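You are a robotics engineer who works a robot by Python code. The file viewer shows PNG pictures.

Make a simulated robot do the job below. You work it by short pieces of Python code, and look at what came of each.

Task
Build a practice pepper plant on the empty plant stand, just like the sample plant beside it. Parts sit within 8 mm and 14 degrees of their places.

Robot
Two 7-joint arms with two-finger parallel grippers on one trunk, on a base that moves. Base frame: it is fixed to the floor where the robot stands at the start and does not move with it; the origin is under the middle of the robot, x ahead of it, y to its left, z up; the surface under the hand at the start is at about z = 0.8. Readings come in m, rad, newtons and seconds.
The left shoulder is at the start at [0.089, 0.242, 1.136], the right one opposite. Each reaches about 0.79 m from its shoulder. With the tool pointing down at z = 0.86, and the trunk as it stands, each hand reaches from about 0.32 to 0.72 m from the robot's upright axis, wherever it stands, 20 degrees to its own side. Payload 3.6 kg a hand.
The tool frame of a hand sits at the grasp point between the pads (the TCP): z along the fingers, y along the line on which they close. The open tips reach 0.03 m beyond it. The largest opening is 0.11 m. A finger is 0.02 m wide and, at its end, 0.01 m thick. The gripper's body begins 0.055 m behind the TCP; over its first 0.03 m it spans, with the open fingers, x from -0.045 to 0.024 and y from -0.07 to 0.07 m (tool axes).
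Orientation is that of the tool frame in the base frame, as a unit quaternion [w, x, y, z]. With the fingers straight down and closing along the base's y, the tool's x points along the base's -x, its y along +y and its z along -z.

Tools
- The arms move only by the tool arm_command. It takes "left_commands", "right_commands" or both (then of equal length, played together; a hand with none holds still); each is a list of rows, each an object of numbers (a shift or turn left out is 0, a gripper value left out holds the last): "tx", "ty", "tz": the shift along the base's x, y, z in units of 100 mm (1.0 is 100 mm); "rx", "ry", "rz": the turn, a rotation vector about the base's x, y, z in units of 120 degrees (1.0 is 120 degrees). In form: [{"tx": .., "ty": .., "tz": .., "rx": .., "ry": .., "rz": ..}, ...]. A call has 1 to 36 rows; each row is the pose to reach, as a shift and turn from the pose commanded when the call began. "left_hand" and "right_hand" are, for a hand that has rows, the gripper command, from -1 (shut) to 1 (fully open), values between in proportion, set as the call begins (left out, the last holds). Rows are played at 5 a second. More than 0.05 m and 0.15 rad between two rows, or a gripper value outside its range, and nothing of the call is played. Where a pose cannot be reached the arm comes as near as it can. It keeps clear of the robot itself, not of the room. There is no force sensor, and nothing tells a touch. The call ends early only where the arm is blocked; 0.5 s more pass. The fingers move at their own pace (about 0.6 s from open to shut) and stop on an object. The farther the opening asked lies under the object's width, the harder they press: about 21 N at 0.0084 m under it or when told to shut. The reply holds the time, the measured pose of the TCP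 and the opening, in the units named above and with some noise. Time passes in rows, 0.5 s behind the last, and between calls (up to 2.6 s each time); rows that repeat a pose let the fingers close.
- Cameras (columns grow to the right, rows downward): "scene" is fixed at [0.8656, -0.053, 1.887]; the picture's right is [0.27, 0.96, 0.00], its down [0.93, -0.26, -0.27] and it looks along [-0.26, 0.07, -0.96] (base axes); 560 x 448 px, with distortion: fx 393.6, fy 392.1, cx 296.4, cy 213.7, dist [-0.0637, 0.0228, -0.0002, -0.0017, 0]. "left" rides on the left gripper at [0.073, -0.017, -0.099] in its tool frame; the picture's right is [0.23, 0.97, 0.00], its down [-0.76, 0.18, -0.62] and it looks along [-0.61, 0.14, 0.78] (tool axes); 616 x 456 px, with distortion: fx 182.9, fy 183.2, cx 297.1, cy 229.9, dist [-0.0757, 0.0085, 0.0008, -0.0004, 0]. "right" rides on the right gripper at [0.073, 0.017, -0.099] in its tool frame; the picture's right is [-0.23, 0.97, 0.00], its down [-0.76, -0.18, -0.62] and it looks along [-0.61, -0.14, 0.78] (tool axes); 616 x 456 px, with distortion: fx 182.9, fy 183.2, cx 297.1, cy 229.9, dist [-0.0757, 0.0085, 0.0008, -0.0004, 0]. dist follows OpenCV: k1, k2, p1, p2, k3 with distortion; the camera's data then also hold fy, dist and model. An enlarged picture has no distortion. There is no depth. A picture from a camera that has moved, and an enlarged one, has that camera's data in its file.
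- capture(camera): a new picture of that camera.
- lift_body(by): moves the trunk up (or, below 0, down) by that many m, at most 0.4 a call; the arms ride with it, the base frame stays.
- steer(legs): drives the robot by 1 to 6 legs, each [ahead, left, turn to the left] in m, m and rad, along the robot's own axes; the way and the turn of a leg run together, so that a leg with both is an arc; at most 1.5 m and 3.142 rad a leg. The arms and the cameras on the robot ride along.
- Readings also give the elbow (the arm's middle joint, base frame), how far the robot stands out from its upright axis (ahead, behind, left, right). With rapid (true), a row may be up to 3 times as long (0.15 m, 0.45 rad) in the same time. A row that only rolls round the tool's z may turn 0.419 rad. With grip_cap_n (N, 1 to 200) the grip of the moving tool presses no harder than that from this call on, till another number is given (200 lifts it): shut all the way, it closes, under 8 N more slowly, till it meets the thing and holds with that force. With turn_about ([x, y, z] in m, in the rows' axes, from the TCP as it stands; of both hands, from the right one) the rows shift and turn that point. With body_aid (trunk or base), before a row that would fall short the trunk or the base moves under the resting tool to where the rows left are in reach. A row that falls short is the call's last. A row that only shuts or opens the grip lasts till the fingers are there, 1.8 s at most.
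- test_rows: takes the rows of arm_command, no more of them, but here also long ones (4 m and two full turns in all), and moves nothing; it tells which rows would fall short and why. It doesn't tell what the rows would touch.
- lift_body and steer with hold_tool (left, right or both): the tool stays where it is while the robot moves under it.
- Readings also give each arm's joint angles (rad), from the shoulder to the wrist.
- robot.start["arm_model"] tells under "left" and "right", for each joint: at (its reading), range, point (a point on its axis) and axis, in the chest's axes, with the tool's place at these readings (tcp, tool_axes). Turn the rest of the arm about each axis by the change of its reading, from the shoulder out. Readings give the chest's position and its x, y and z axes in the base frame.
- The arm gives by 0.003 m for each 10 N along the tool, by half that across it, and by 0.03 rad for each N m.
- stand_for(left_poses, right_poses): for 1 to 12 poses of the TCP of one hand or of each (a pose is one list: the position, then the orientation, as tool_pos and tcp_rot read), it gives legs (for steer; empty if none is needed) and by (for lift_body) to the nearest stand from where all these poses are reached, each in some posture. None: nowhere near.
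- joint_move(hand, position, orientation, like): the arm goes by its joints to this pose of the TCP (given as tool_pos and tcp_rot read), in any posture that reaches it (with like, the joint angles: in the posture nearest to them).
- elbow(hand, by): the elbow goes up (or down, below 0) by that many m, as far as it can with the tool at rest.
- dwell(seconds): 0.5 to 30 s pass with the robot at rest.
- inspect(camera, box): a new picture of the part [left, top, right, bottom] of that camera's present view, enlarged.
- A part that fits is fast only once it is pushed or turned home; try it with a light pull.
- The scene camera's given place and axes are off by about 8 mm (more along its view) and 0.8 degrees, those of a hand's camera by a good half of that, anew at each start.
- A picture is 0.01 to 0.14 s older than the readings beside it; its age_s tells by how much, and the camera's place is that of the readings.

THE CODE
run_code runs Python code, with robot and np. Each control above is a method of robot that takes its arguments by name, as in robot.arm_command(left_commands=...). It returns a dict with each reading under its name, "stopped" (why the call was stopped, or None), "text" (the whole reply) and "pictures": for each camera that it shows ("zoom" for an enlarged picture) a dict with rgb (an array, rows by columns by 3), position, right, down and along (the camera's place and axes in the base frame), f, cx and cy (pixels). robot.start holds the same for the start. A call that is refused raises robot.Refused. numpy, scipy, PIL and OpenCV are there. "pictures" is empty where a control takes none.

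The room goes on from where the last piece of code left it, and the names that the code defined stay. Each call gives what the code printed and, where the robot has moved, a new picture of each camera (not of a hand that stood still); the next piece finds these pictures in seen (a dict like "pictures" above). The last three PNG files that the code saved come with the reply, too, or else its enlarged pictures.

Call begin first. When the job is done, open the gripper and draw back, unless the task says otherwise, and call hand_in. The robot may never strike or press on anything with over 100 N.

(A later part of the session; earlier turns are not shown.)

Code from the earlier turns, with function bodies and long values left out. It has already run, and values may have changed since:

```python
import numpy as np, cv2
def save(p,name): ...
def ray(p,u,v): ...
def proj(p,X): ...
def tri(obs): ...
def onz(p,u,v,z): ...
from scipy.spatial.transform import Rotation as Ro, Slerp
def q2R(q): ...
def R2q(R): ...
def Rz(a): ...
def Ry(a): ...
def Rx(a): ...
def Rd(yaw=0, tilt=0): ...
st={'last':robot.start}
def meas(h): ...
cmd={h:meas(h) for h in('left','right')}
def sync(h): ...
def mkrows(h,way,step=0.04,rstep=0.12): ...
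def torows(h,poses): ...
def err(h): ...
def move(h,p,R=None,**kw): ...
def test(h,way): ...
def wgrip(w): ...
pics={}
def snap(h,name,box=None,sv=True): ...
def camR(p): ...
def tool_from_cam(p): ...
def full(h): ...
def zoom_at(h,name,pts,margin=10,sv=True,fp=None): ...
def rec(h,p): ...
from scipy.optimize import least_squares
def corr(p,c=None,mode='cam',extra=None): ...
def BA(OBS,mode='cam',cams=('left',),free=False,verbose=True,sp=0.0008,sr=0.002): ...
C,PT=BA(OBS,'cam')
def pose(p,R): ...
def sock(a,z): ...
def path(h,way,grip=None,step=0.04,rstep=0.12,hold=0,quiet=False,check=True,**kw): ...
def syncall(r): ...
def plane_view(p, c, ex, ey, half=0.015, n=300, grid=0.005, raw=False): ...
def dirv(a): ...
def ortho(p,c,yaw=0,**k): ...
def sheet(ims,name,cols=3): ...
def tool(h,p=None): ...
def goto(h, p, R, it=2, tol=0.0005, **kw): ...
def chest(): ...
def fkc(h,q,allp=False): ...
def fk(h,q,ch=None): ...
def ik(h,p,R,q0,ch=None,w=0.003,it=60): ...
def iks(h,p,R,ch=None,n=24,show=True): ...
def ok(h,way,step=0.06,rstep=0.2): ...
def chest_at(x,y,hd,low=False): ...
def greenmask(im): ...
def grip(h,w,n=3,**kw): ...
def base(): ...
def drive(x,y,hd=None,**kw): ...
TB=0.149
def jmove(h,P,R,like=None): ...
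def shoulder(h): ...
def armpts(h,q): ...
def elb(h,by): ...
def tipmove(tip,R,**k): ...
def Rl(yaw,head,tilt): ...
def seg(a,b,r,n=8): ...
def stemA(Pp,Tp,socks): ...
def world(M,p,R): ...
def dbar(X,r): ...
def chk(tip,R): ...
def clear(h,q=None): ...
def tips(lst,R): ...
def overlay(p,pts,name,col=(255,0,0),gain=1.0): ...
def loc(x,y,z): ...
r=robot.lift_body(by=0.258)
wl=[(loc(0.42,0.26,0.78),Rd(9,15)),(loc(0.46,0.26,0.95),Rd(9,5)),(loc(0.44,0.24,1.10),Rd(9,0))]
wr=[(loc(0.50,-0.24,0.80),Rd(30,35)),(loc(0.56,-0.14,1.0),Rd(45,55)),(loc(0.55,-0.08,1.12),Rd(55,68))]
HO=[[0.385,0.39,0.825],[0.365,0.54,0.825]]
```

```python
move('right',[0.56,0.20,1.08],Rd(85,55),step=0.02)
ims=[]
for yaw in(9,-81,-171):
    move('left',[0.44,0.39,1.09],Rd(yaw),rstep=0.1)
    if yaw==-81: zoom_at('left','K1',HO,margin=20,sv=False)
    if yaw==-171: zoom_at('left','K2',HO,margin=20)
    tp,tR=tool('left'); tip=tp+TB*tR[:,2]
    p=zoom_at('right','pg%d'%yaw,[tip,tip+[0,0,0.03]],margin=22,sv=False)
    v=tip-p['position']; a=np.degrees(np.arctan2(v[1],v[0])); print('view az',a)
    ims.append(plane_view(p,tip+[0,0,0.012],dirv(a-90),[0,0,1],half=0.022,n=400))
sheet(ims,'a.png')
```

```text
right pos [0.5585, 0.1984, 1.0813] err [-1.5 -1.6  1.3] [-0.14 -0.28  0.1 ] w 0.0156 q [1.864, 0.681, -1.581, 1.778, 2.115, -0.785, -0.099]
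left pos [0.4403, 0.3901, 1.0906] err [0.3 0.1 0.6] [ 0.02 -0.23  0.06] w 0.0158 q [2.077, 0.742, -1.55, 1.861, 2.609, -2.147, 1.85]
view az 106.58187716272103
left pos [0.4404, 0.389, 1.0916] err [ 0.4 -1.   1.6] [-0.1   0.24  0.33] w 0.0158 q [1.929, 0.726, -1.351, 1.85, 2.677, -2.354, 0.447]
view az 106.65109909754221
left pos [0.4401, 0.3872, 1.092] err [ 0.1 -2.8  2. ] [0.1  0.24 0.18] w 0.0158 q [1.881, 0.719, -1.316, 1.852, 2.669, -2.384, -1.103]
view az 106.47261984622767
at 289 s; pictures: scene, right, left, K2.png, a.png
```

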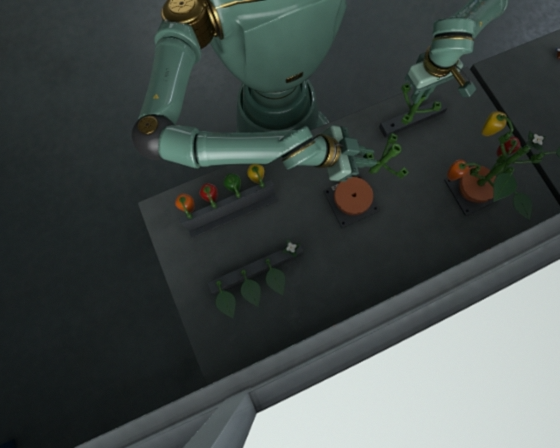

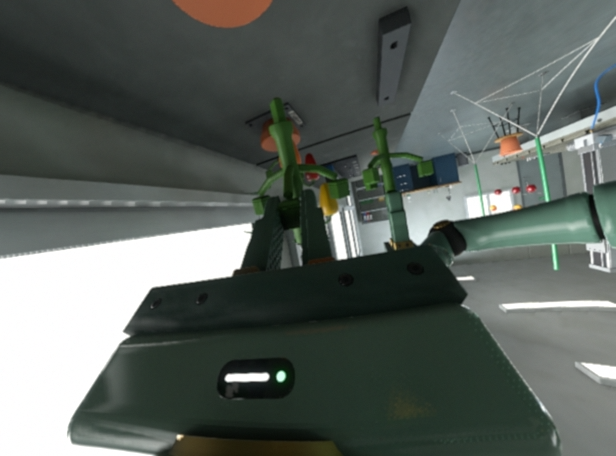

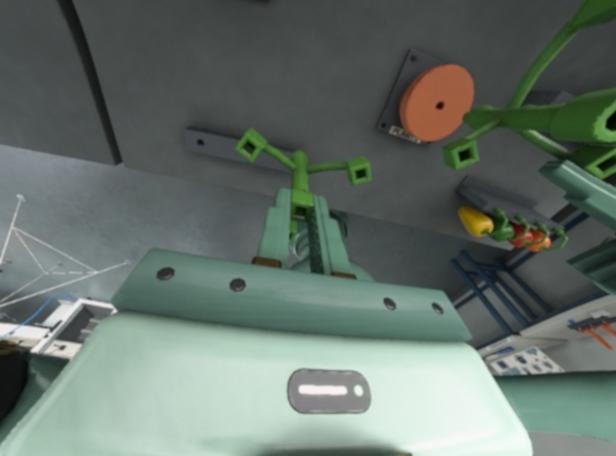

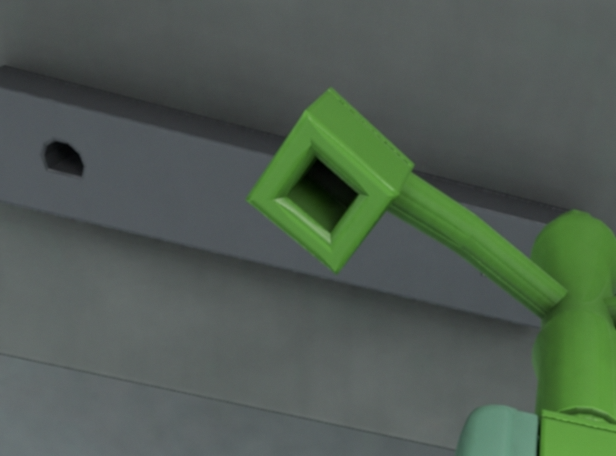

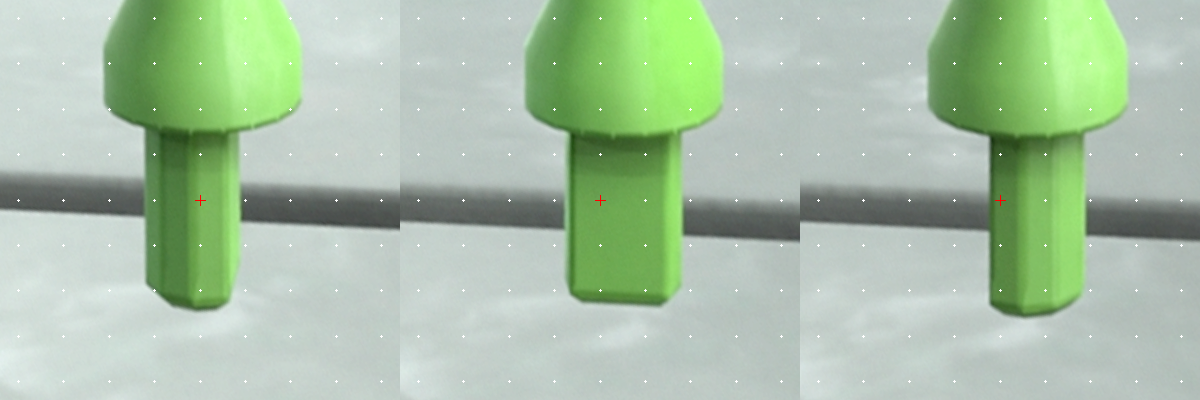

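```python
TBv=np.array([0.0015,0.0009,0.149])
move('right',[0.50,0.24,1.03],Rd(100,45),step=0.02)
h1=onz(corr(pics['K0']),124,175,0.825); print(h1)
RB=Rd(-171)
move('left',h1+[0,0,0.035]-RB@TBv,RB,step=0.015)
tp,tR=tool('left'); tip=tp+tR@TBv; print(tip)
pa=zoom_at('left','a',[tip,h1],margin=25)
pb=zoom_at('right','b',[tip+[0,0,0.03],h1],margin=18)
print(proj(corr(pa),[tip,h1,tip+[0,0,0.024]]).round(),proj(corr(pb),[tip,h1]).round())
```

```text
right pos [0.4983, 0.2389, 1.0296] err [-1.7 -1.1 -0.4] [-0.1   0.05  0.04] w 0.0156 q [1.82, 0.513, -1.62, 1.752, 2.187, -0.946, -0.19]
[0.3893 0.3962 0.825 ]
left pos [0.3858, 0.3947, 1.0102] err [-1.9 -2.2  1.2] [-0.01  0.11  0.29] w 0.0158 q [1.648, 0.873, -1.278, 2.154, 2.44, -2.241, -1.094]
[0.38724746 0.39494211 0.86163985]
[[321. 248.]
 [318. 179.]
 [322. 292.]] [[301. 237.]
 [267. 123.]]
at 292 s; pictures: scene, right, left, a.png, b.png
```

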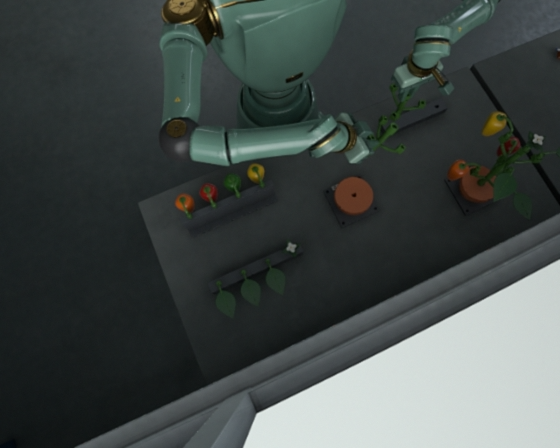

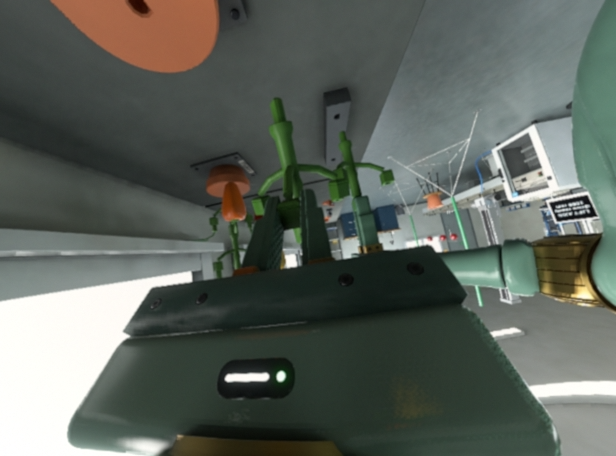

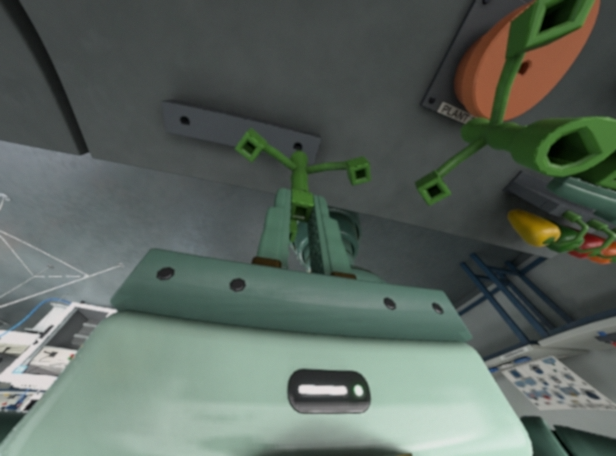

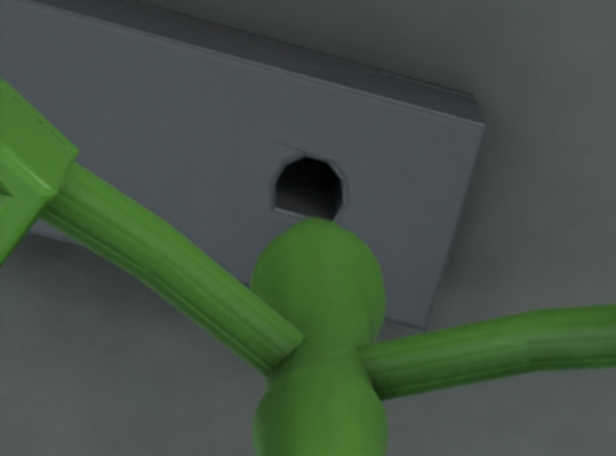

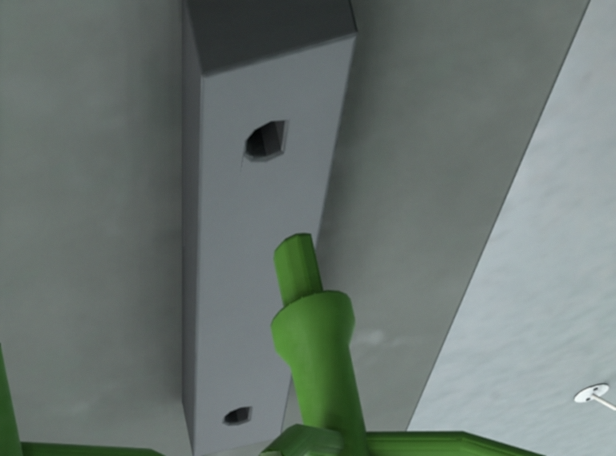

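```python
A_,B_=corr(pa),corr(pb)
H1,e=tri([(A_,309,192),(B_,269,140)]); print(H1,e)
fl,e=tri([(A_,319,290),(B_,313,320)]); print('flange',fl,e,tip+[0,0,0.024])
def rel(h,d,R=None,**k):
    move(h,cmd[h][0]+np.array(d),cmd[h][1] if R is None else R,**k)
d=H1-fl+[0,0,0.024+0.005]; print(d)
rel('left',d,step=0.008)
tp,tR=tool('left'); tip=tp+tR@TBv; print(tip)
pa=zoom_at('left','a',[tip,H1],margin=25,sv=False)
pb=zoom_at('right','b',[tip+[0,0,0.03],H1],margin=18,sv=False)
def side(p,c,half=0.02,n=400):
    v=c-p['position']; a=np.degrees(np.arctan2(v[1],v[0]))
    return plane_view(p,c,dirv(a-90),[0,0,1],half=half,n=n)
sheet([ortho(pa,H1,9,half=0.02,n=400),side(pb,H1+[0,0,0.01])],'a.png',2)
```

```text
[0.3884 0.3974 0.8294] [np.float64(0.9), np.float64(0.9)]
flange [0.388  0.3957 0.886 ] [np.float64(0.5), np.float64(0.5)] [0.38724746 0.39494211 0.88563985]
[ 0.0004  0.0017 -0.0276]
left pos [0.3877, 0.3978, 0.983] err [-0.4 -0.8  1.6] [-0.01  0.11  0.18] w 0.0158 q [1.557, 0.876, -1.269, 2.157, 2.337, -2.208, -1.133]
[0.38761604 0.39717371 0.83370586]
at 294 s; pictures: scene, left, a.png
```

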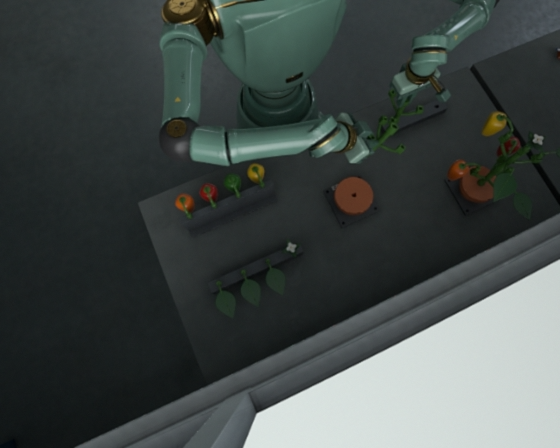

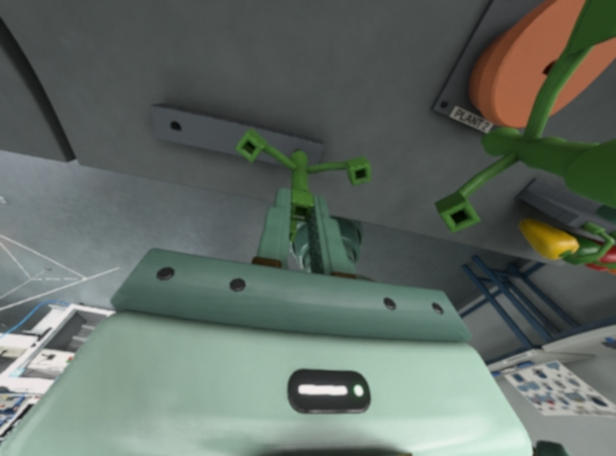

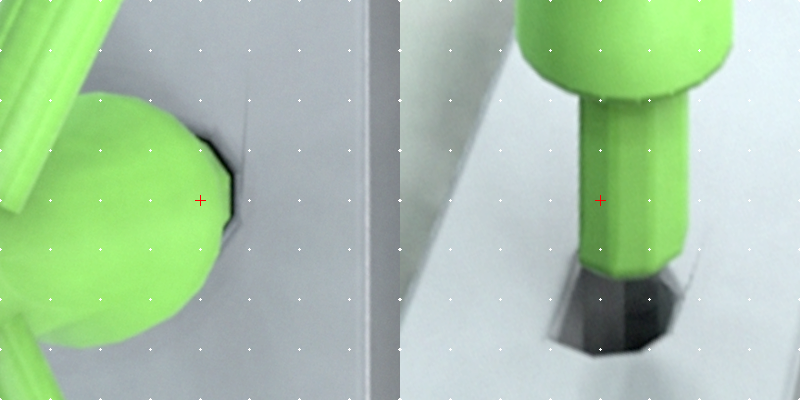

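```python
rel('left',-0.0012*dirv(20),quiet=True)
def down(h,dz,step=0.002):
    rel(h,[0,0,-dz],step=step,quiet=True); tp,tR=tool(h)
    print('cmd z %.4f tool'%cmd[h][0][2],tp.round(4),'tool-cmd',((tp-cmd[h][0])*1000).round(1),'meas-cmd',err(h)[0],'rot',np.degrees(Ro.from_matrix(tR@cmd[h][1].T).as_rotvec()).round(2),'w',st['last'][h+'_gripper_width']); return tp,tR
ims=[]
for dz in(0.005,0.005):
    down('left',dz)
    pb=zoom_at('right','b',[H1+[0,0,0.035],H1],margin=18,sv=False); ims.append(side(pb,H1+[0,0,0.01]))
sheet(ims,'a.png',2)
```

```text
cmd z 0.9764 tool [0.387  0.3984 0.9777] tool-cmd [0.  0.3 1.3] meas-cmd [-1.4  0.5  1.7] rot [0.04 0.15 0.18] w 0.0158
cmd z 0.9714 tool [0.3863 0.3982 0.9738] tool-cmd [-0.7  0.1  2.4] meas-cmd [-0.5  0.5  1.7] rot [-0.15  0.11  0.26] w 0.0158
at 296 s; pictures: scene, left, a.png
```

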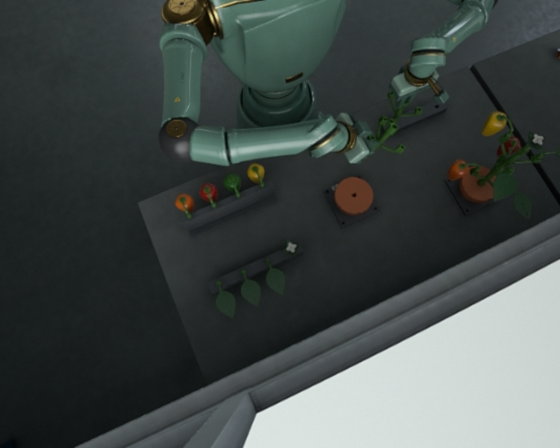

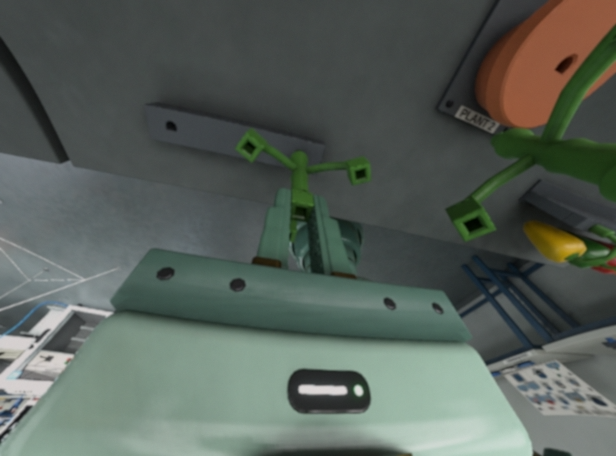

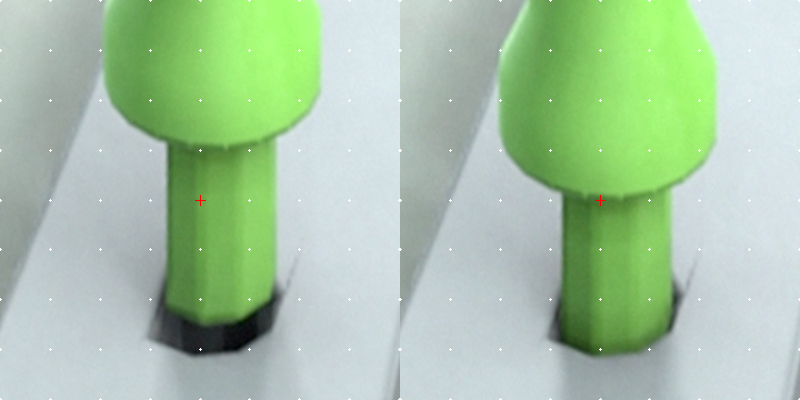

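```python
ims=[]
for dz in(0.007,0.007):
    down('left',dz)
    pb=zoom_at('right','b',[H1+[0,0,0.035],H1],margin=18,sv=False); ims.append(side(pb,H1+[0,0,0.01]))
sheet(ims,'a.png',2)
```

```text
cmd z 0.9644 tool [0.386  0.398  0.9639] tool-cmd [-0.9 -0.1 -0.5] meas-cmd [-0.3 -0.9  0.5] rot [-0.09  0.27  0.23] w 0.0158
cmd z 0.9574 tool [0.3848 0.3968 0.957 ] tool-cmd [-2.2 -1.3 -0.4] meas-cmd [-1.6 -0.2  1.1] rot [0.06 0.15 0.33] w 0.0158
at 298 s; pictures: scene, left, a.png
```

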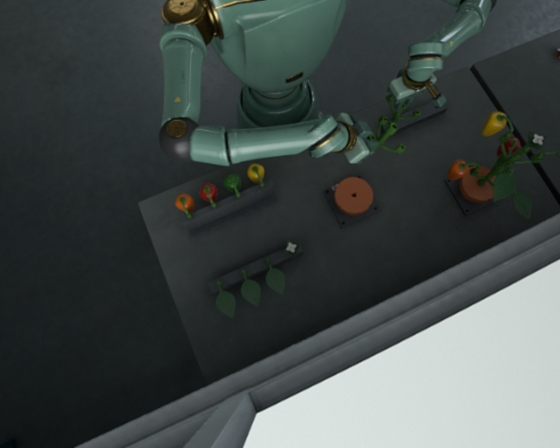

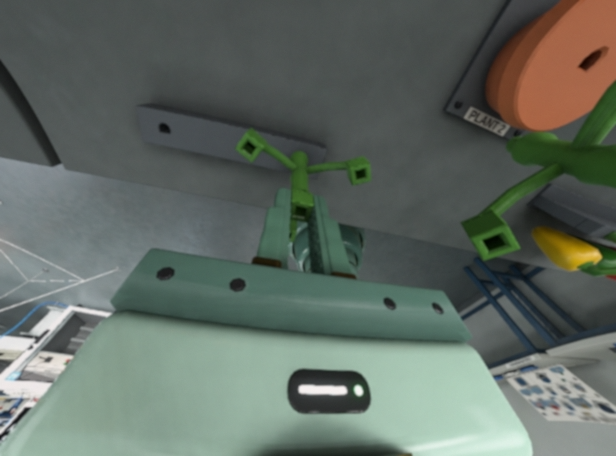

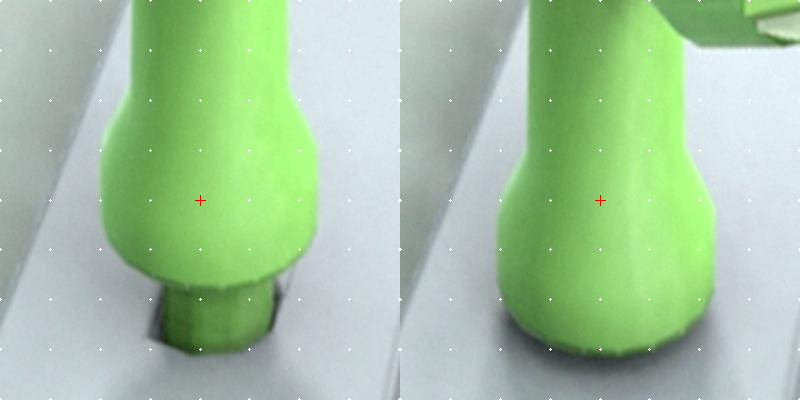

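```python
parkB=cmd['left']
grip('left',0.022); grip('left',0.05)
rel('left',[0,0,0.04],step=0.008)
p=snap('left','PB',[230,110,380,250])
rel('left',[0,0,0.12],step=0.02)
move('right',[0.57,0.13,1.02],Rd(55,68),step=0.02,rstep=0.08)
```

```text
width 0.0222
width 0.0502
left pos [0.3882, 0.3985, 0.997] err [ 1.2  0.4 -0.4] [-0.02  0.23 -0.17] w 0.0502 q [1.611, 0.878, -1.278, 2.154, 2.389, -2.22, -1.129]
left pos [0.3878, 0.3952, 1.1166] err [ 0.8 -2.9 -0.8] [ 0.09  0.35 -0.28] w 0.0502 q [2.037, 0.834, -1.382, 2.019, 2.796, -2.334, -1.068]
right pos [0.5675, 0.1288, 1.0195] err [-2.5 -1.2 -0.5] [ 0.13 -0.1  -0.39] w 0.0156 q [1.454, 0.937, -1.431, 2.159, 0.733, -0.684, 1.075]
at 306 s; pictures: scene, right, left, PB.png
```

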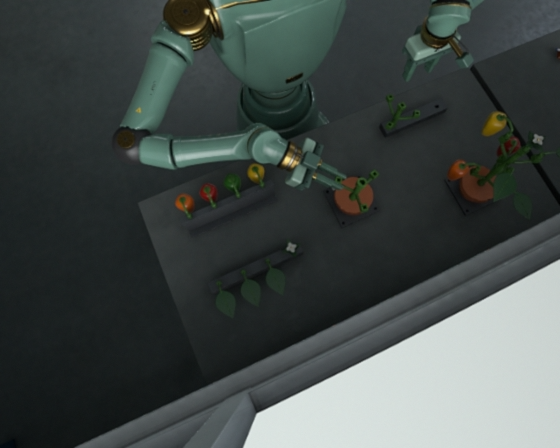

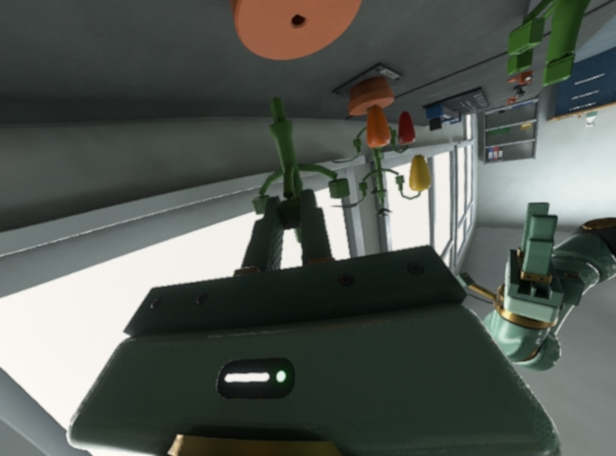

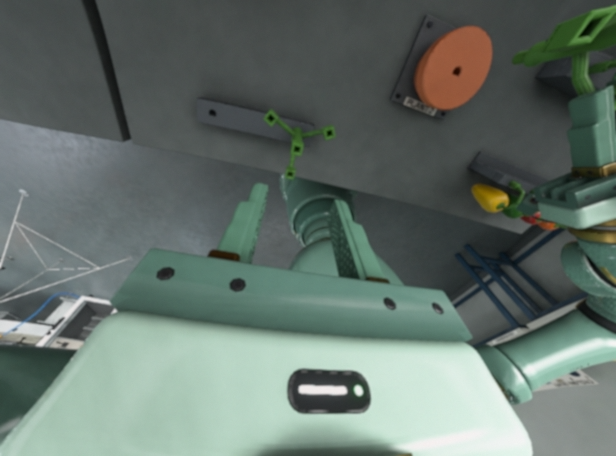

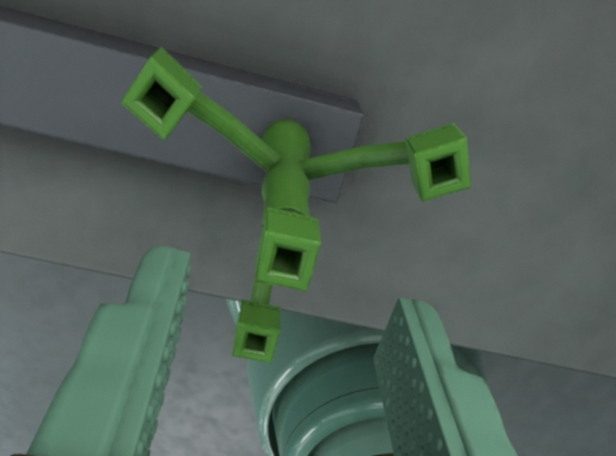

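```python
move('right',[0.515,0.17,1.02],Rd(55,69),step=0.02)
move('left',[0.43,0.33,1.16],Rd(-80),rstep=0.1)
drive(0.08,0.12)
def inR(h,v):
    tp,tR=tool(h); return tp+np.array(v)@tR.T
TA=np.array([[-0.058,0,0.048],[0.0685,0,0.096]])
top,peg=inR('right',TA); print(top,peg)
move('left',[0.57,0.30,1.15],Rd(-30,10),step=0.03)
p=zoom_at('left','M0',[top,peg],margin=45)
move('left',[top[0],top[1],top[2]+0.085],Rd(35),step=0.02)
p=zoom_at('left','M1',[top,peg],margin=45)
```

```text
right pos [0.5137, 0.1701, 1.0218] err [-1.3  0.1  1.8] [-0.03 -0.05  0.21] w 0.0156 q [1.368, 0.815, -1.389, 2.3, 0.616, -0.949, 1.293]
left pos [0.4283, 0.3291, 1.1603] err [-1.7 -0.9  0.3] [-0.07 -0.09 -0.02] w 0.0502 q [2.435, 0.555, -1.801, 1.765, 2.803, -1.965, 0.208]
base [0.0825, 0.1171, 0.193] stopped None stands out [0.529, 0.275, 0.45, 0.516]
[0.60743799 0.22900456 1.0593167 ] [0.60727865 0.22836231 0.92401772]
left pos [0.5704, 0.3004, 1.1498] err [ 0.4  0.4 -0.2] [-0.19 -0.04  0.1 ] w 0.0502 q [2.435, 0.391, -1.944, 1.545, 2.637, -1.628, 0.792]
left pos [0.6077, 0.2281, 1.1451] err [ 0.3 -0.9  0.8] [ 0.14 -0.44  0.17] w 0.0502 q [2.267, 0.038, -1.819, 1.063, 2.791, -2.011, 2.063]
at 316 s; pictures: scene, right, left, M0.png, M1.png
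```

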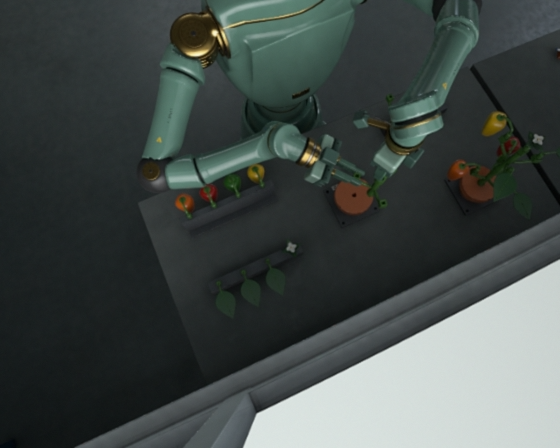

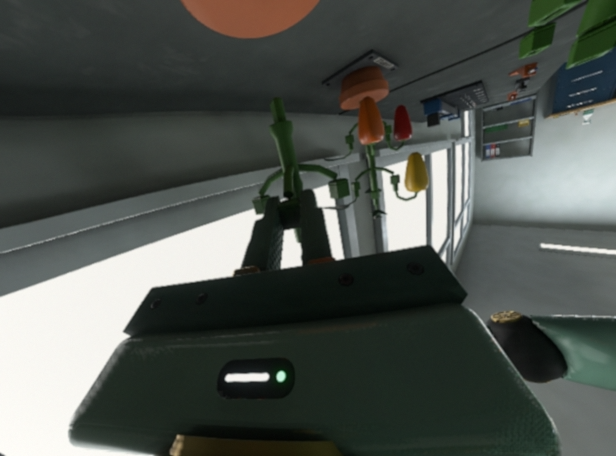

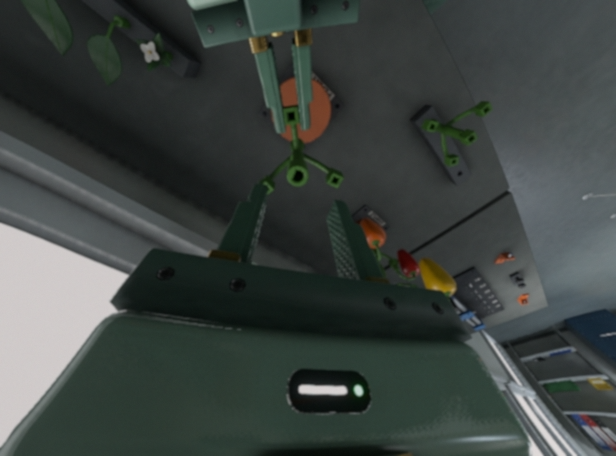

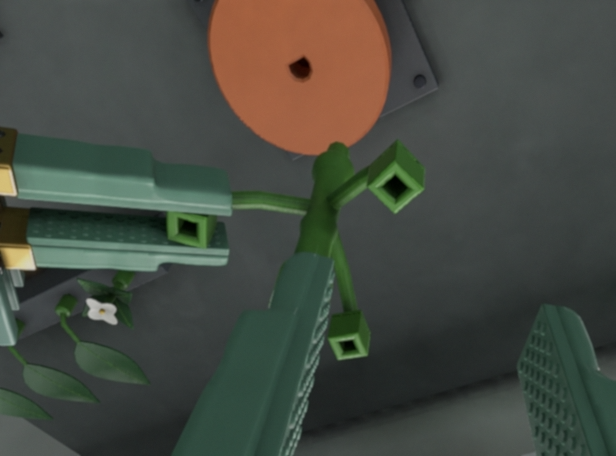

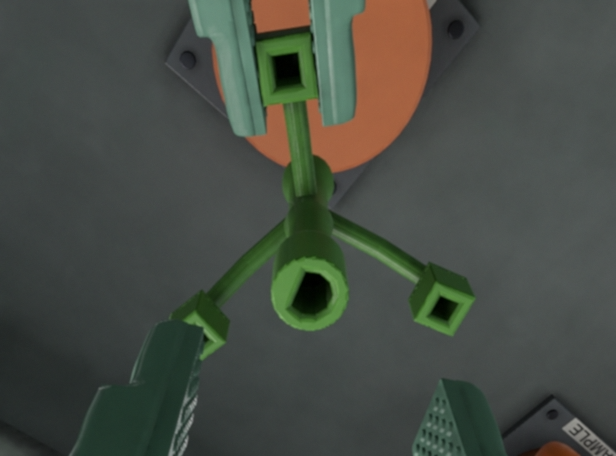

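```python
def fitpose(model,obs,p0,R0,wr=0.0):
    # obs: list of (pic, name, u, v)
    def res(x):
        R=Ro.from_rotvec(x[3:]).as_matrix()@R0; p=np.array(p0)+x[:3]
        return np.concatenate([proj(corr(q),p+R@np.array(model[n]))-[u,v] for q,n,u,v in obs]+[wr*x[3:5]])
    s=least_squares(res,np.zeros(6),x_scale=[.001]*3+[.01]*3)
    R=Ro.from_rotvec(s.x[3:]).as_matrix()@R0; p=np.array(p0)+s.x[:3]
    print('p',p.round(4),'yaw %.1f'%np.degrees(np.arctan2(R[1,0],R[0,0])),'axis',R[:,2].round(4),'res',s.fun[:-2].round(1)); return p,R
MA=dict(top=[0,0,0],peg=[0,0,-0.137],fl=[0,0,-0.113],**{'s%d'%a:dirv(a)*0.052+[0,0,-0.033] for a in(0,120,240)})
m0,m1=pics['M0'],pics['M1']
pA,RA=fitpose(MA,[(m0,'s120',188,230),(m1,'s120',286,70),(m0,'s0',396,187),(m1,'s0',443,310),(m0,'s240',347,347),(m1,'top',310,294),(m0,'fl',333,171),(m1,'fl',308,181)],top,Rz(115))
```

```text
p [0.6107 0.23   1.0586] yaw 115.5 axis [0.0163 0.0259 0.9995] res [ 0.  -0.4  0.8 -0.3  0.2  1.6  0.8 -1.3  1.3 -0.7 -0.7  0.3  0.3  1.3
 -0.1 -0.5]
at 316 s; pictures: none, as the robot has not moved
```

```python
RL=RA@Rd(-60)
move('left',pA+RA[:,2]*0.05,RL,step=0.01,rstep=0.06)
move('left',pA+RA[:,2]*0.004,RL,step=0.005)
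grip('left',0.034)
tp,tR=tool('left'); print(tp,tR.T@(pA-tp))
p=zoom_at('left','a',[pA],margin=55)
sheet([plane_view(p,pA,RA@dirv(-60),RA@dirv(30),half=0.03,n=500)],'b.png',1)
```

```text
left pos [0.6127, 0.231, 1.1099] err [ 1.2 -0.3  1.4] [-0.07  0.06  0.05] w 0.0502 q [2.169, 0.073, -1.784, 1.107, 2.693, -1.953, 2.409]
left pos [0.6109, 0.2293, 1.0624] err [ 0.1 -0.8 -0.2] [-0.07  0.06  0.05] w 0.0502 q [2.093, 0.091, -1.798, 1.18, 2.574, -1.843, 2.396]
width 0.0345
[0.61077875 0.22808174 1.06133552] [-0.00165488  0.00117637  0.00271332]
at 321 s; pictures: scene, left, a.png, b.png
```

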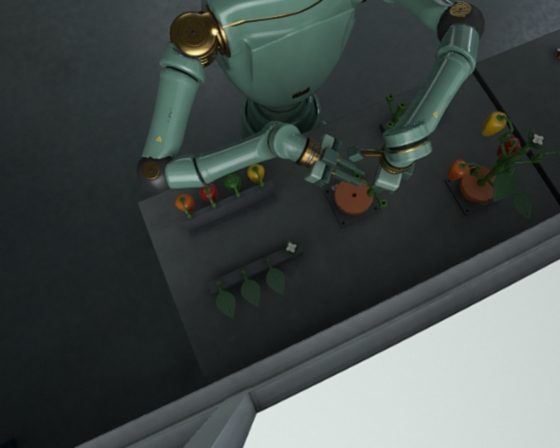

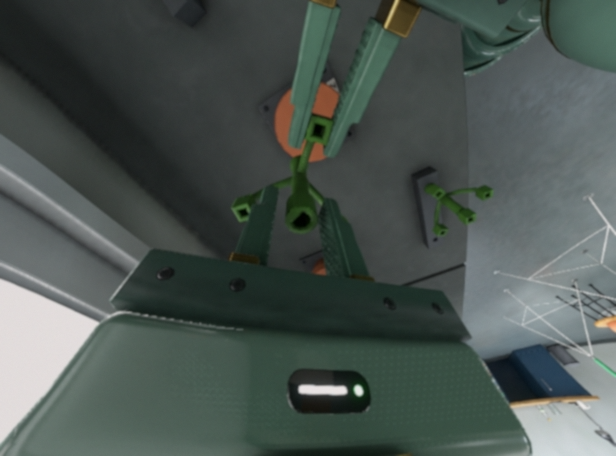

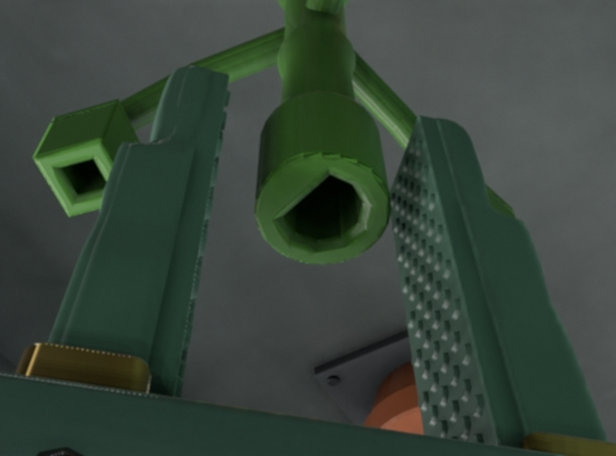

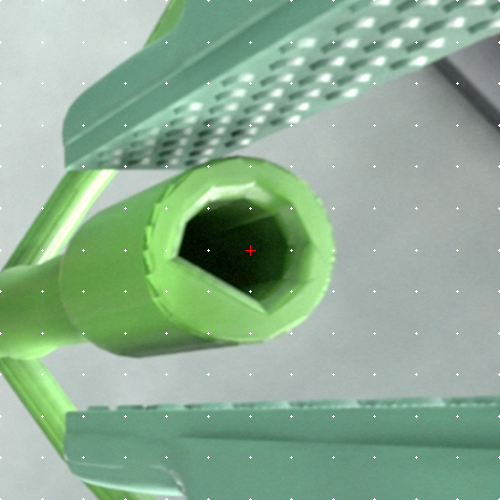

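```python
rel('left',RL@np.array([0,0.0006,0]),quiet=True)
grip('left',0.026); r=grip('left',None,n=4)
assert 0.019<r['left_gripper_width']<0.025
grip('right',0.04)
pr,Rr_=cmd['right']
move('right',pr-0.05*Rr_[:,2],Rr_,step=0.01)
p=snap('left','AH',[215,95,385,250])
```

```text
width 0.0256
width 0.0217
width 0.0392
right pos [0.5436, 0.1345, 1.0403] err [-0.7 -1.4 -0.1] [-0.12  0.22  0.02] w 0.0392 q [1.379, 0.967, -1.365, 2.461, 0.663, -0.962, 1.307]
at 326 s; pictures: scene, right, left, AH.png
```

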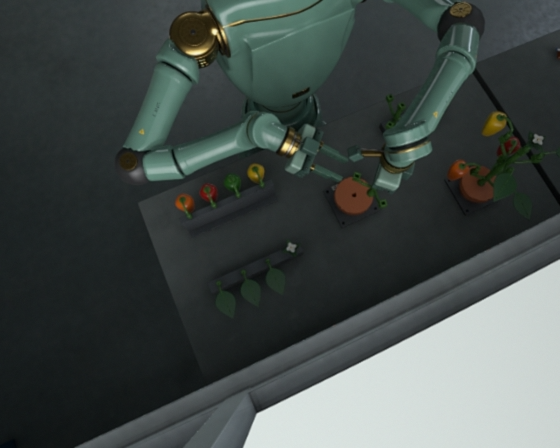

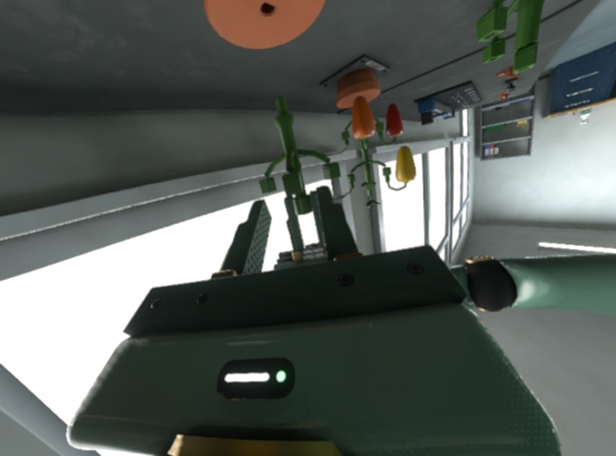

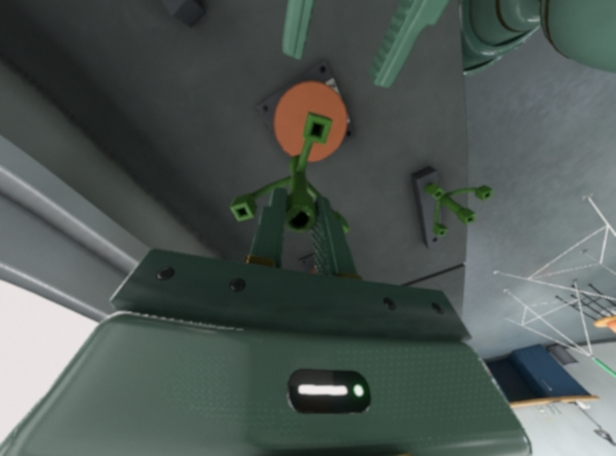

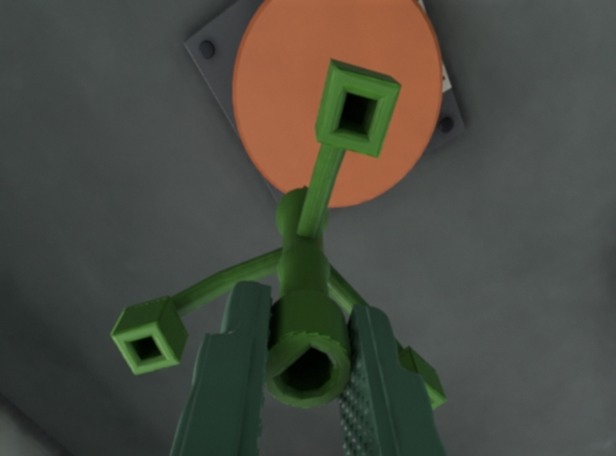

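```python
OBSP=([0.555,0.05,1.0],Rd(80,35))
path('right',[([0.545,0.08,1.05],Rd(65,55)),OBSP],step=0.02,rstep=0.08,grip=1)
hole=PT['hole']
RI=Rd(9.05-60)
move('left',[0.585,0.225,1.05],RI,rstep=0.08)
move('left',hole+[0,0,0.03+0.14],RI,step=0.01)
tp,tR=tool('left')
pa=snap('left','a',[215,95,385,250])
pb=zoom_at('right','b',[hole+[0,0,0.17],hole],margin=22)
```

```text
right pos [0.5554, 0.0491, 0.9997] err [ 0.4 -0.9 -0.3] [-0.18  0.34  0.06] w 0.1098 q [1.759, 1.086, -1.574, 2.164, 1.979, -1.14, 0.161]
left pos [0.5865, 0.2243, 1.0506] err [ 1.5 -0.7  0.6] [-0.26 -0.    0.02] w 0.0217 q [1.836, 0.148, -1.412, 1.356, 2.389, -2.187, 0.902]
left pos [0.5804, 0.2044, 1.0323] err [ 1.1 -0.7  2.1] [0.   0.   0.02] w 0.0217 q [1.796, 0.106, -1.407, 1.37, 2.342, -2.169, 0.941]
at 335 s; pictures: scene, right, left, a.png, b.png
```

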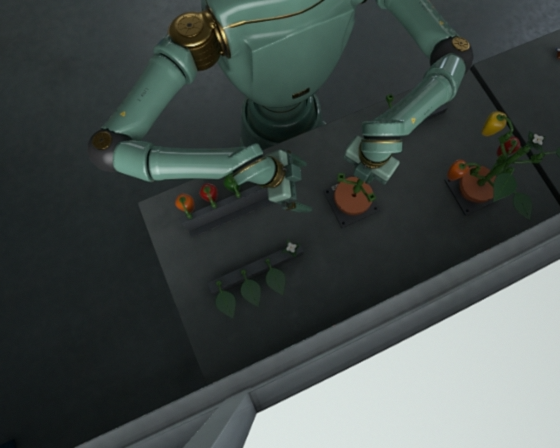

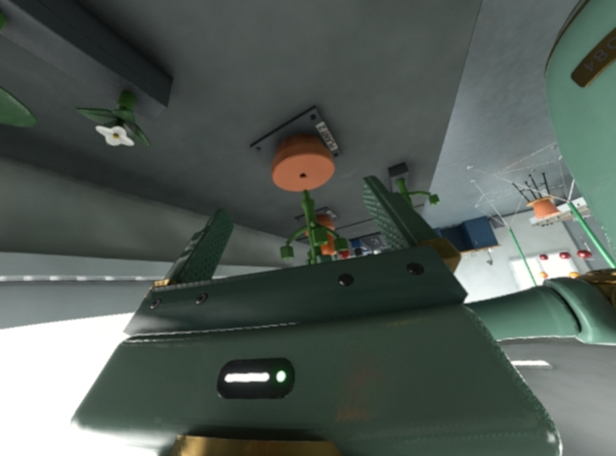

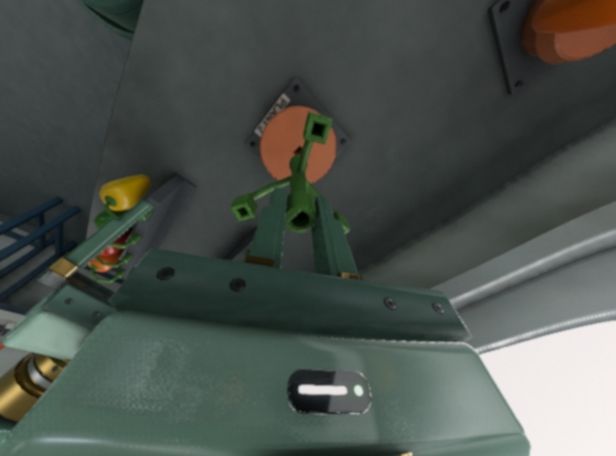

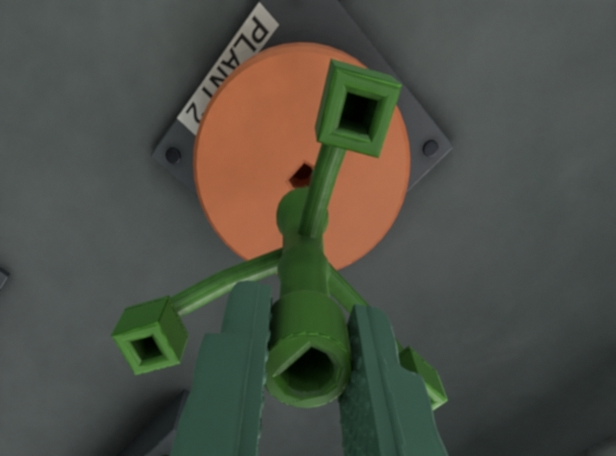

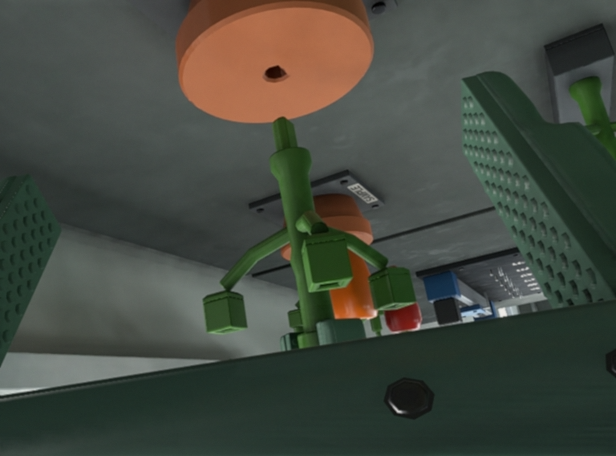

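```python
pA,RA=fitpose(MA,[(pa,'s120',355,115),(pa,'s240',146,349),(pa,'top',307,371),(pa,'fl',302,215),(pb,'peg',282,124),(pb,'fl',291,162),(pb,'s240',327,287),(pb,'s0',226,329)],hole+[0,0,0.167],Rz(9))
Hh,e=tri([(corr(pa),303,177),(corr(pb),275,73)]); print(Hh,e)
def retarget(h,pf,Rf,pt,Rt,**k):
    # rigidly move the held part from pose (pf,Rf) to (pt,Rt)
    p,R=cmd[h]; dR=Rt@Rf.T
    move(h,np.array(pt)+dR@(p-pf),dR@R,**k)
retarget('left',pA,RA,Hh+[0,0,0.137+0.005],Rz(9.05),step=0.006)
pa=zoom_at('left','a',[Hh],margin=25,sv=False)
pb=zoom_at('right','b',[Hh+[0,0,0.035],Hh],margin=18,sv=False)
sheet([ortho(pa,Hh,9,half=0.02,n=400),side(pb,Hh+[0,0,0.01])],'a.png',2)
```

```text
p [0.5785 0.2052 1.0285] yaw 9.6 axis [-0.0097  0.0024  1.    ] res [ 1.5 -1.8  0.8  3.1 -0.8  2.4  2.4  1.5  1.6 -4.6 -0.2 -2.3  2.5 -2.3
  1.8  2.1]
[0.5795 0.2053 0.8618] [np.float64(0.9), np.float64(0.9)]
left pos [0.5792, 0.2049, 1.0065] err [-1.1 -0.2  1. ] [-0.1   0.06 -0.02] w 0.0217 q [1.744, 0.11, -1.415, 1.379, 2.285, -2.142, 0.913]
at 336 s; pictures: scene, left, a.png
```

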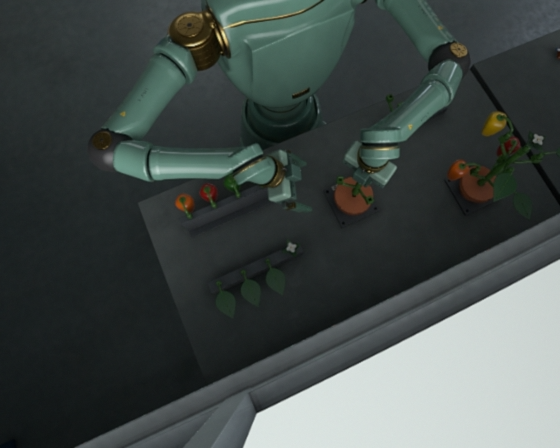

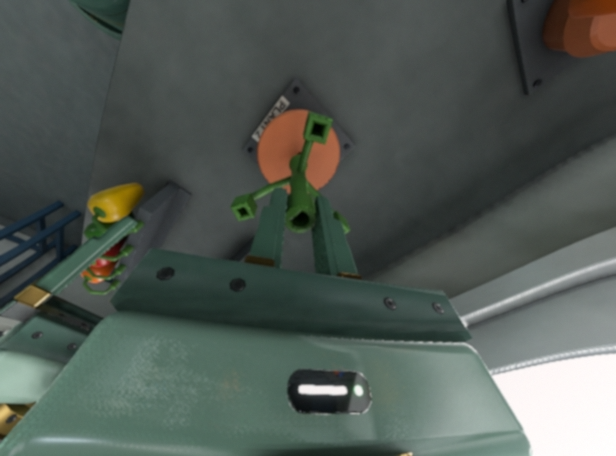

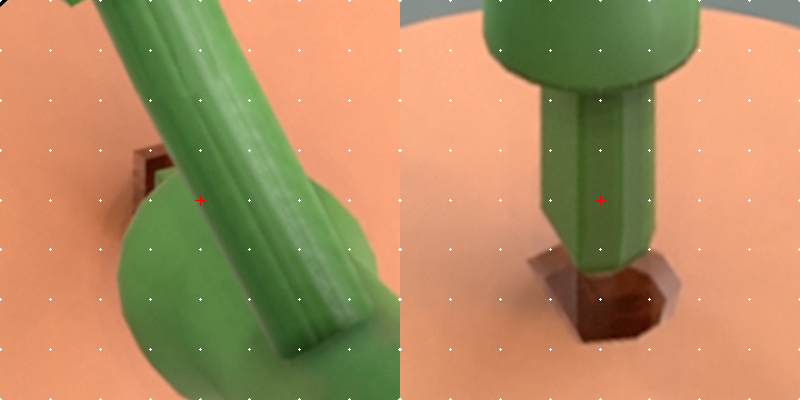

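```python
rel('left',0.0005*dirv(-10),quiet=True)
ims=[]
for dz in(0.009,0.008,0.005):
    down('left',dz)
    pb=zoom_at('right','b',[Hh+[0,0,0.035],Hh],margin=18,sv=False); ims.append(side(pb,Hh+[0,0,0.01]))
sheet(ims,'a.png',3)
```

```text
cmd z 0.9965 tool [0.5798 0.204  0.997 ] tool-cmd [-1.  -1.   0.5] meas-cmd [ 0.4 -0.9  0.6] rot [-0.15  0.14 -0.08] w 0.0217
cmd z 0.9885 tool [0.5785 0.2051 0.9884] tool-cmd [-2.3  0.1 -0.2] meas-cmd [ 0.6 -0.1  0.1] rot [-0.17  0.08  0.01] w 0.0217
cmd z 0.9835 tool [0.5805 0.2038 0.9826] tool-cmd [-0.4 -1.2 -0.9] meas-cmd [ 0.1 -0.8 -0.7] rot [-0.1   0.36  0.02] w 0.0217
at 340 s; pictures: scene, left, a.png
```

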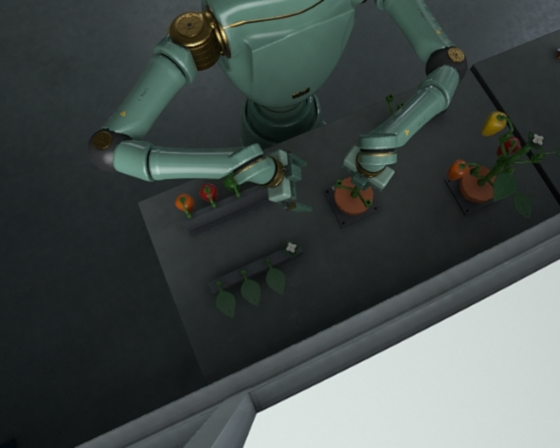

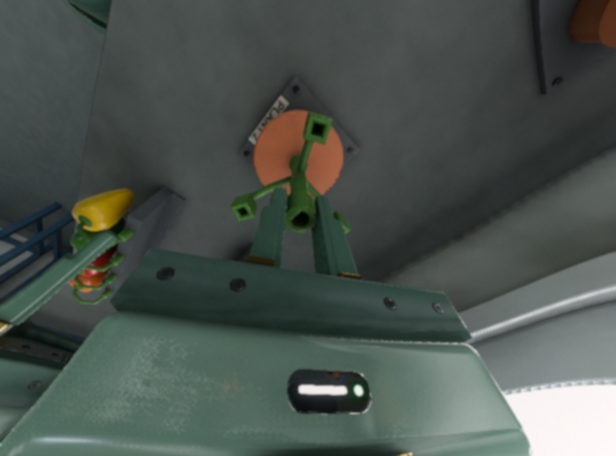

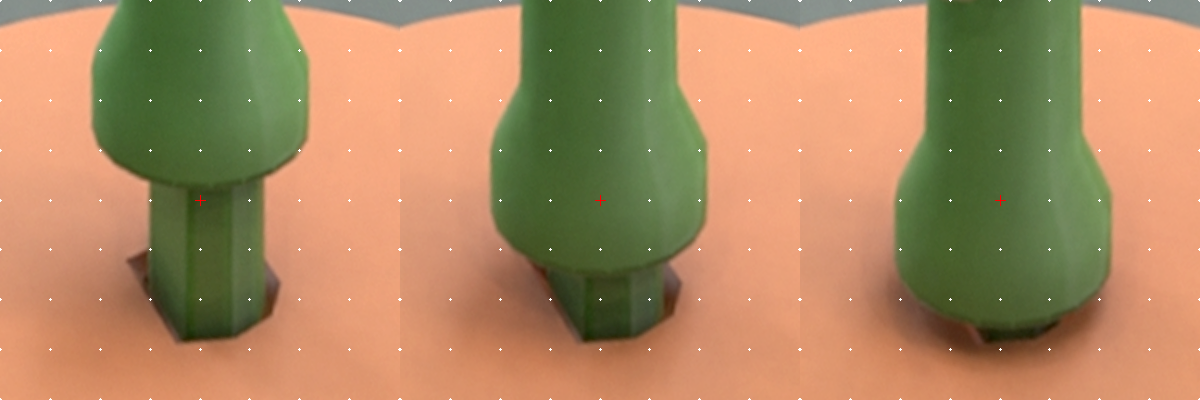

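```python
ims=[]
for dz in(0.003,0.002,0.002,0.002,0.002):
    down('left',dz,step=0.001)
    pb=zoom_at('right','b',[Hh+[0,0,0.035],Hh],margin=18,sv=False); ims.append(side(pb,Hh+[0,0,0.003],half=0.015,n=300))
sheet(ims,'a.png',3)
p=snap('left','b',[215,95,385,250])
```

```text
cmd z 0.9805 tool [0.5787 0.2049 0.9792] tool-cmd [-2.1 -0.1 -1.4] meas-cmd [ 0.6 -0.4  0.5] rot [-0.1   0.21  0.05] w 0.0217
cmd z 0.9785 tool [0.5787 0.2032 0.9801] tool-cmd [-2.1 -1.8  1.5] meas-cmd [ 0.8 -2.   2.9] rot [ 0.1  -0.03 -0.05] w 0.0217
cmd z 0.9765 tool [0.5787 0.2032 0.9801] tool-cmd [-2.1 -1.9  3.5] meas-cmd [ 0.8 -2.   4.9] rot [ 0.09 -0.03 -0.05] w 0.0217
cmd z 0.9745 tool [0.5787 0.2032 0.9801] tool-cmd [-2.1 -1.9  5.5] meas-cmd [ 0.8 -2.   6.9] rot [ 0.09 -0.04 -0.05] w 0.0217
cmd z 0.9725 tool [0.5787 0.2032 0.9801] tool-cmd [-2.1 -1.9  7.6] meas-cmd [ 0.8 -2.   8.9] rot [ 0.08 -0.05 -0.05] w 0.0217
at 344 s; pictures: scene, left, a.png, b.png
```

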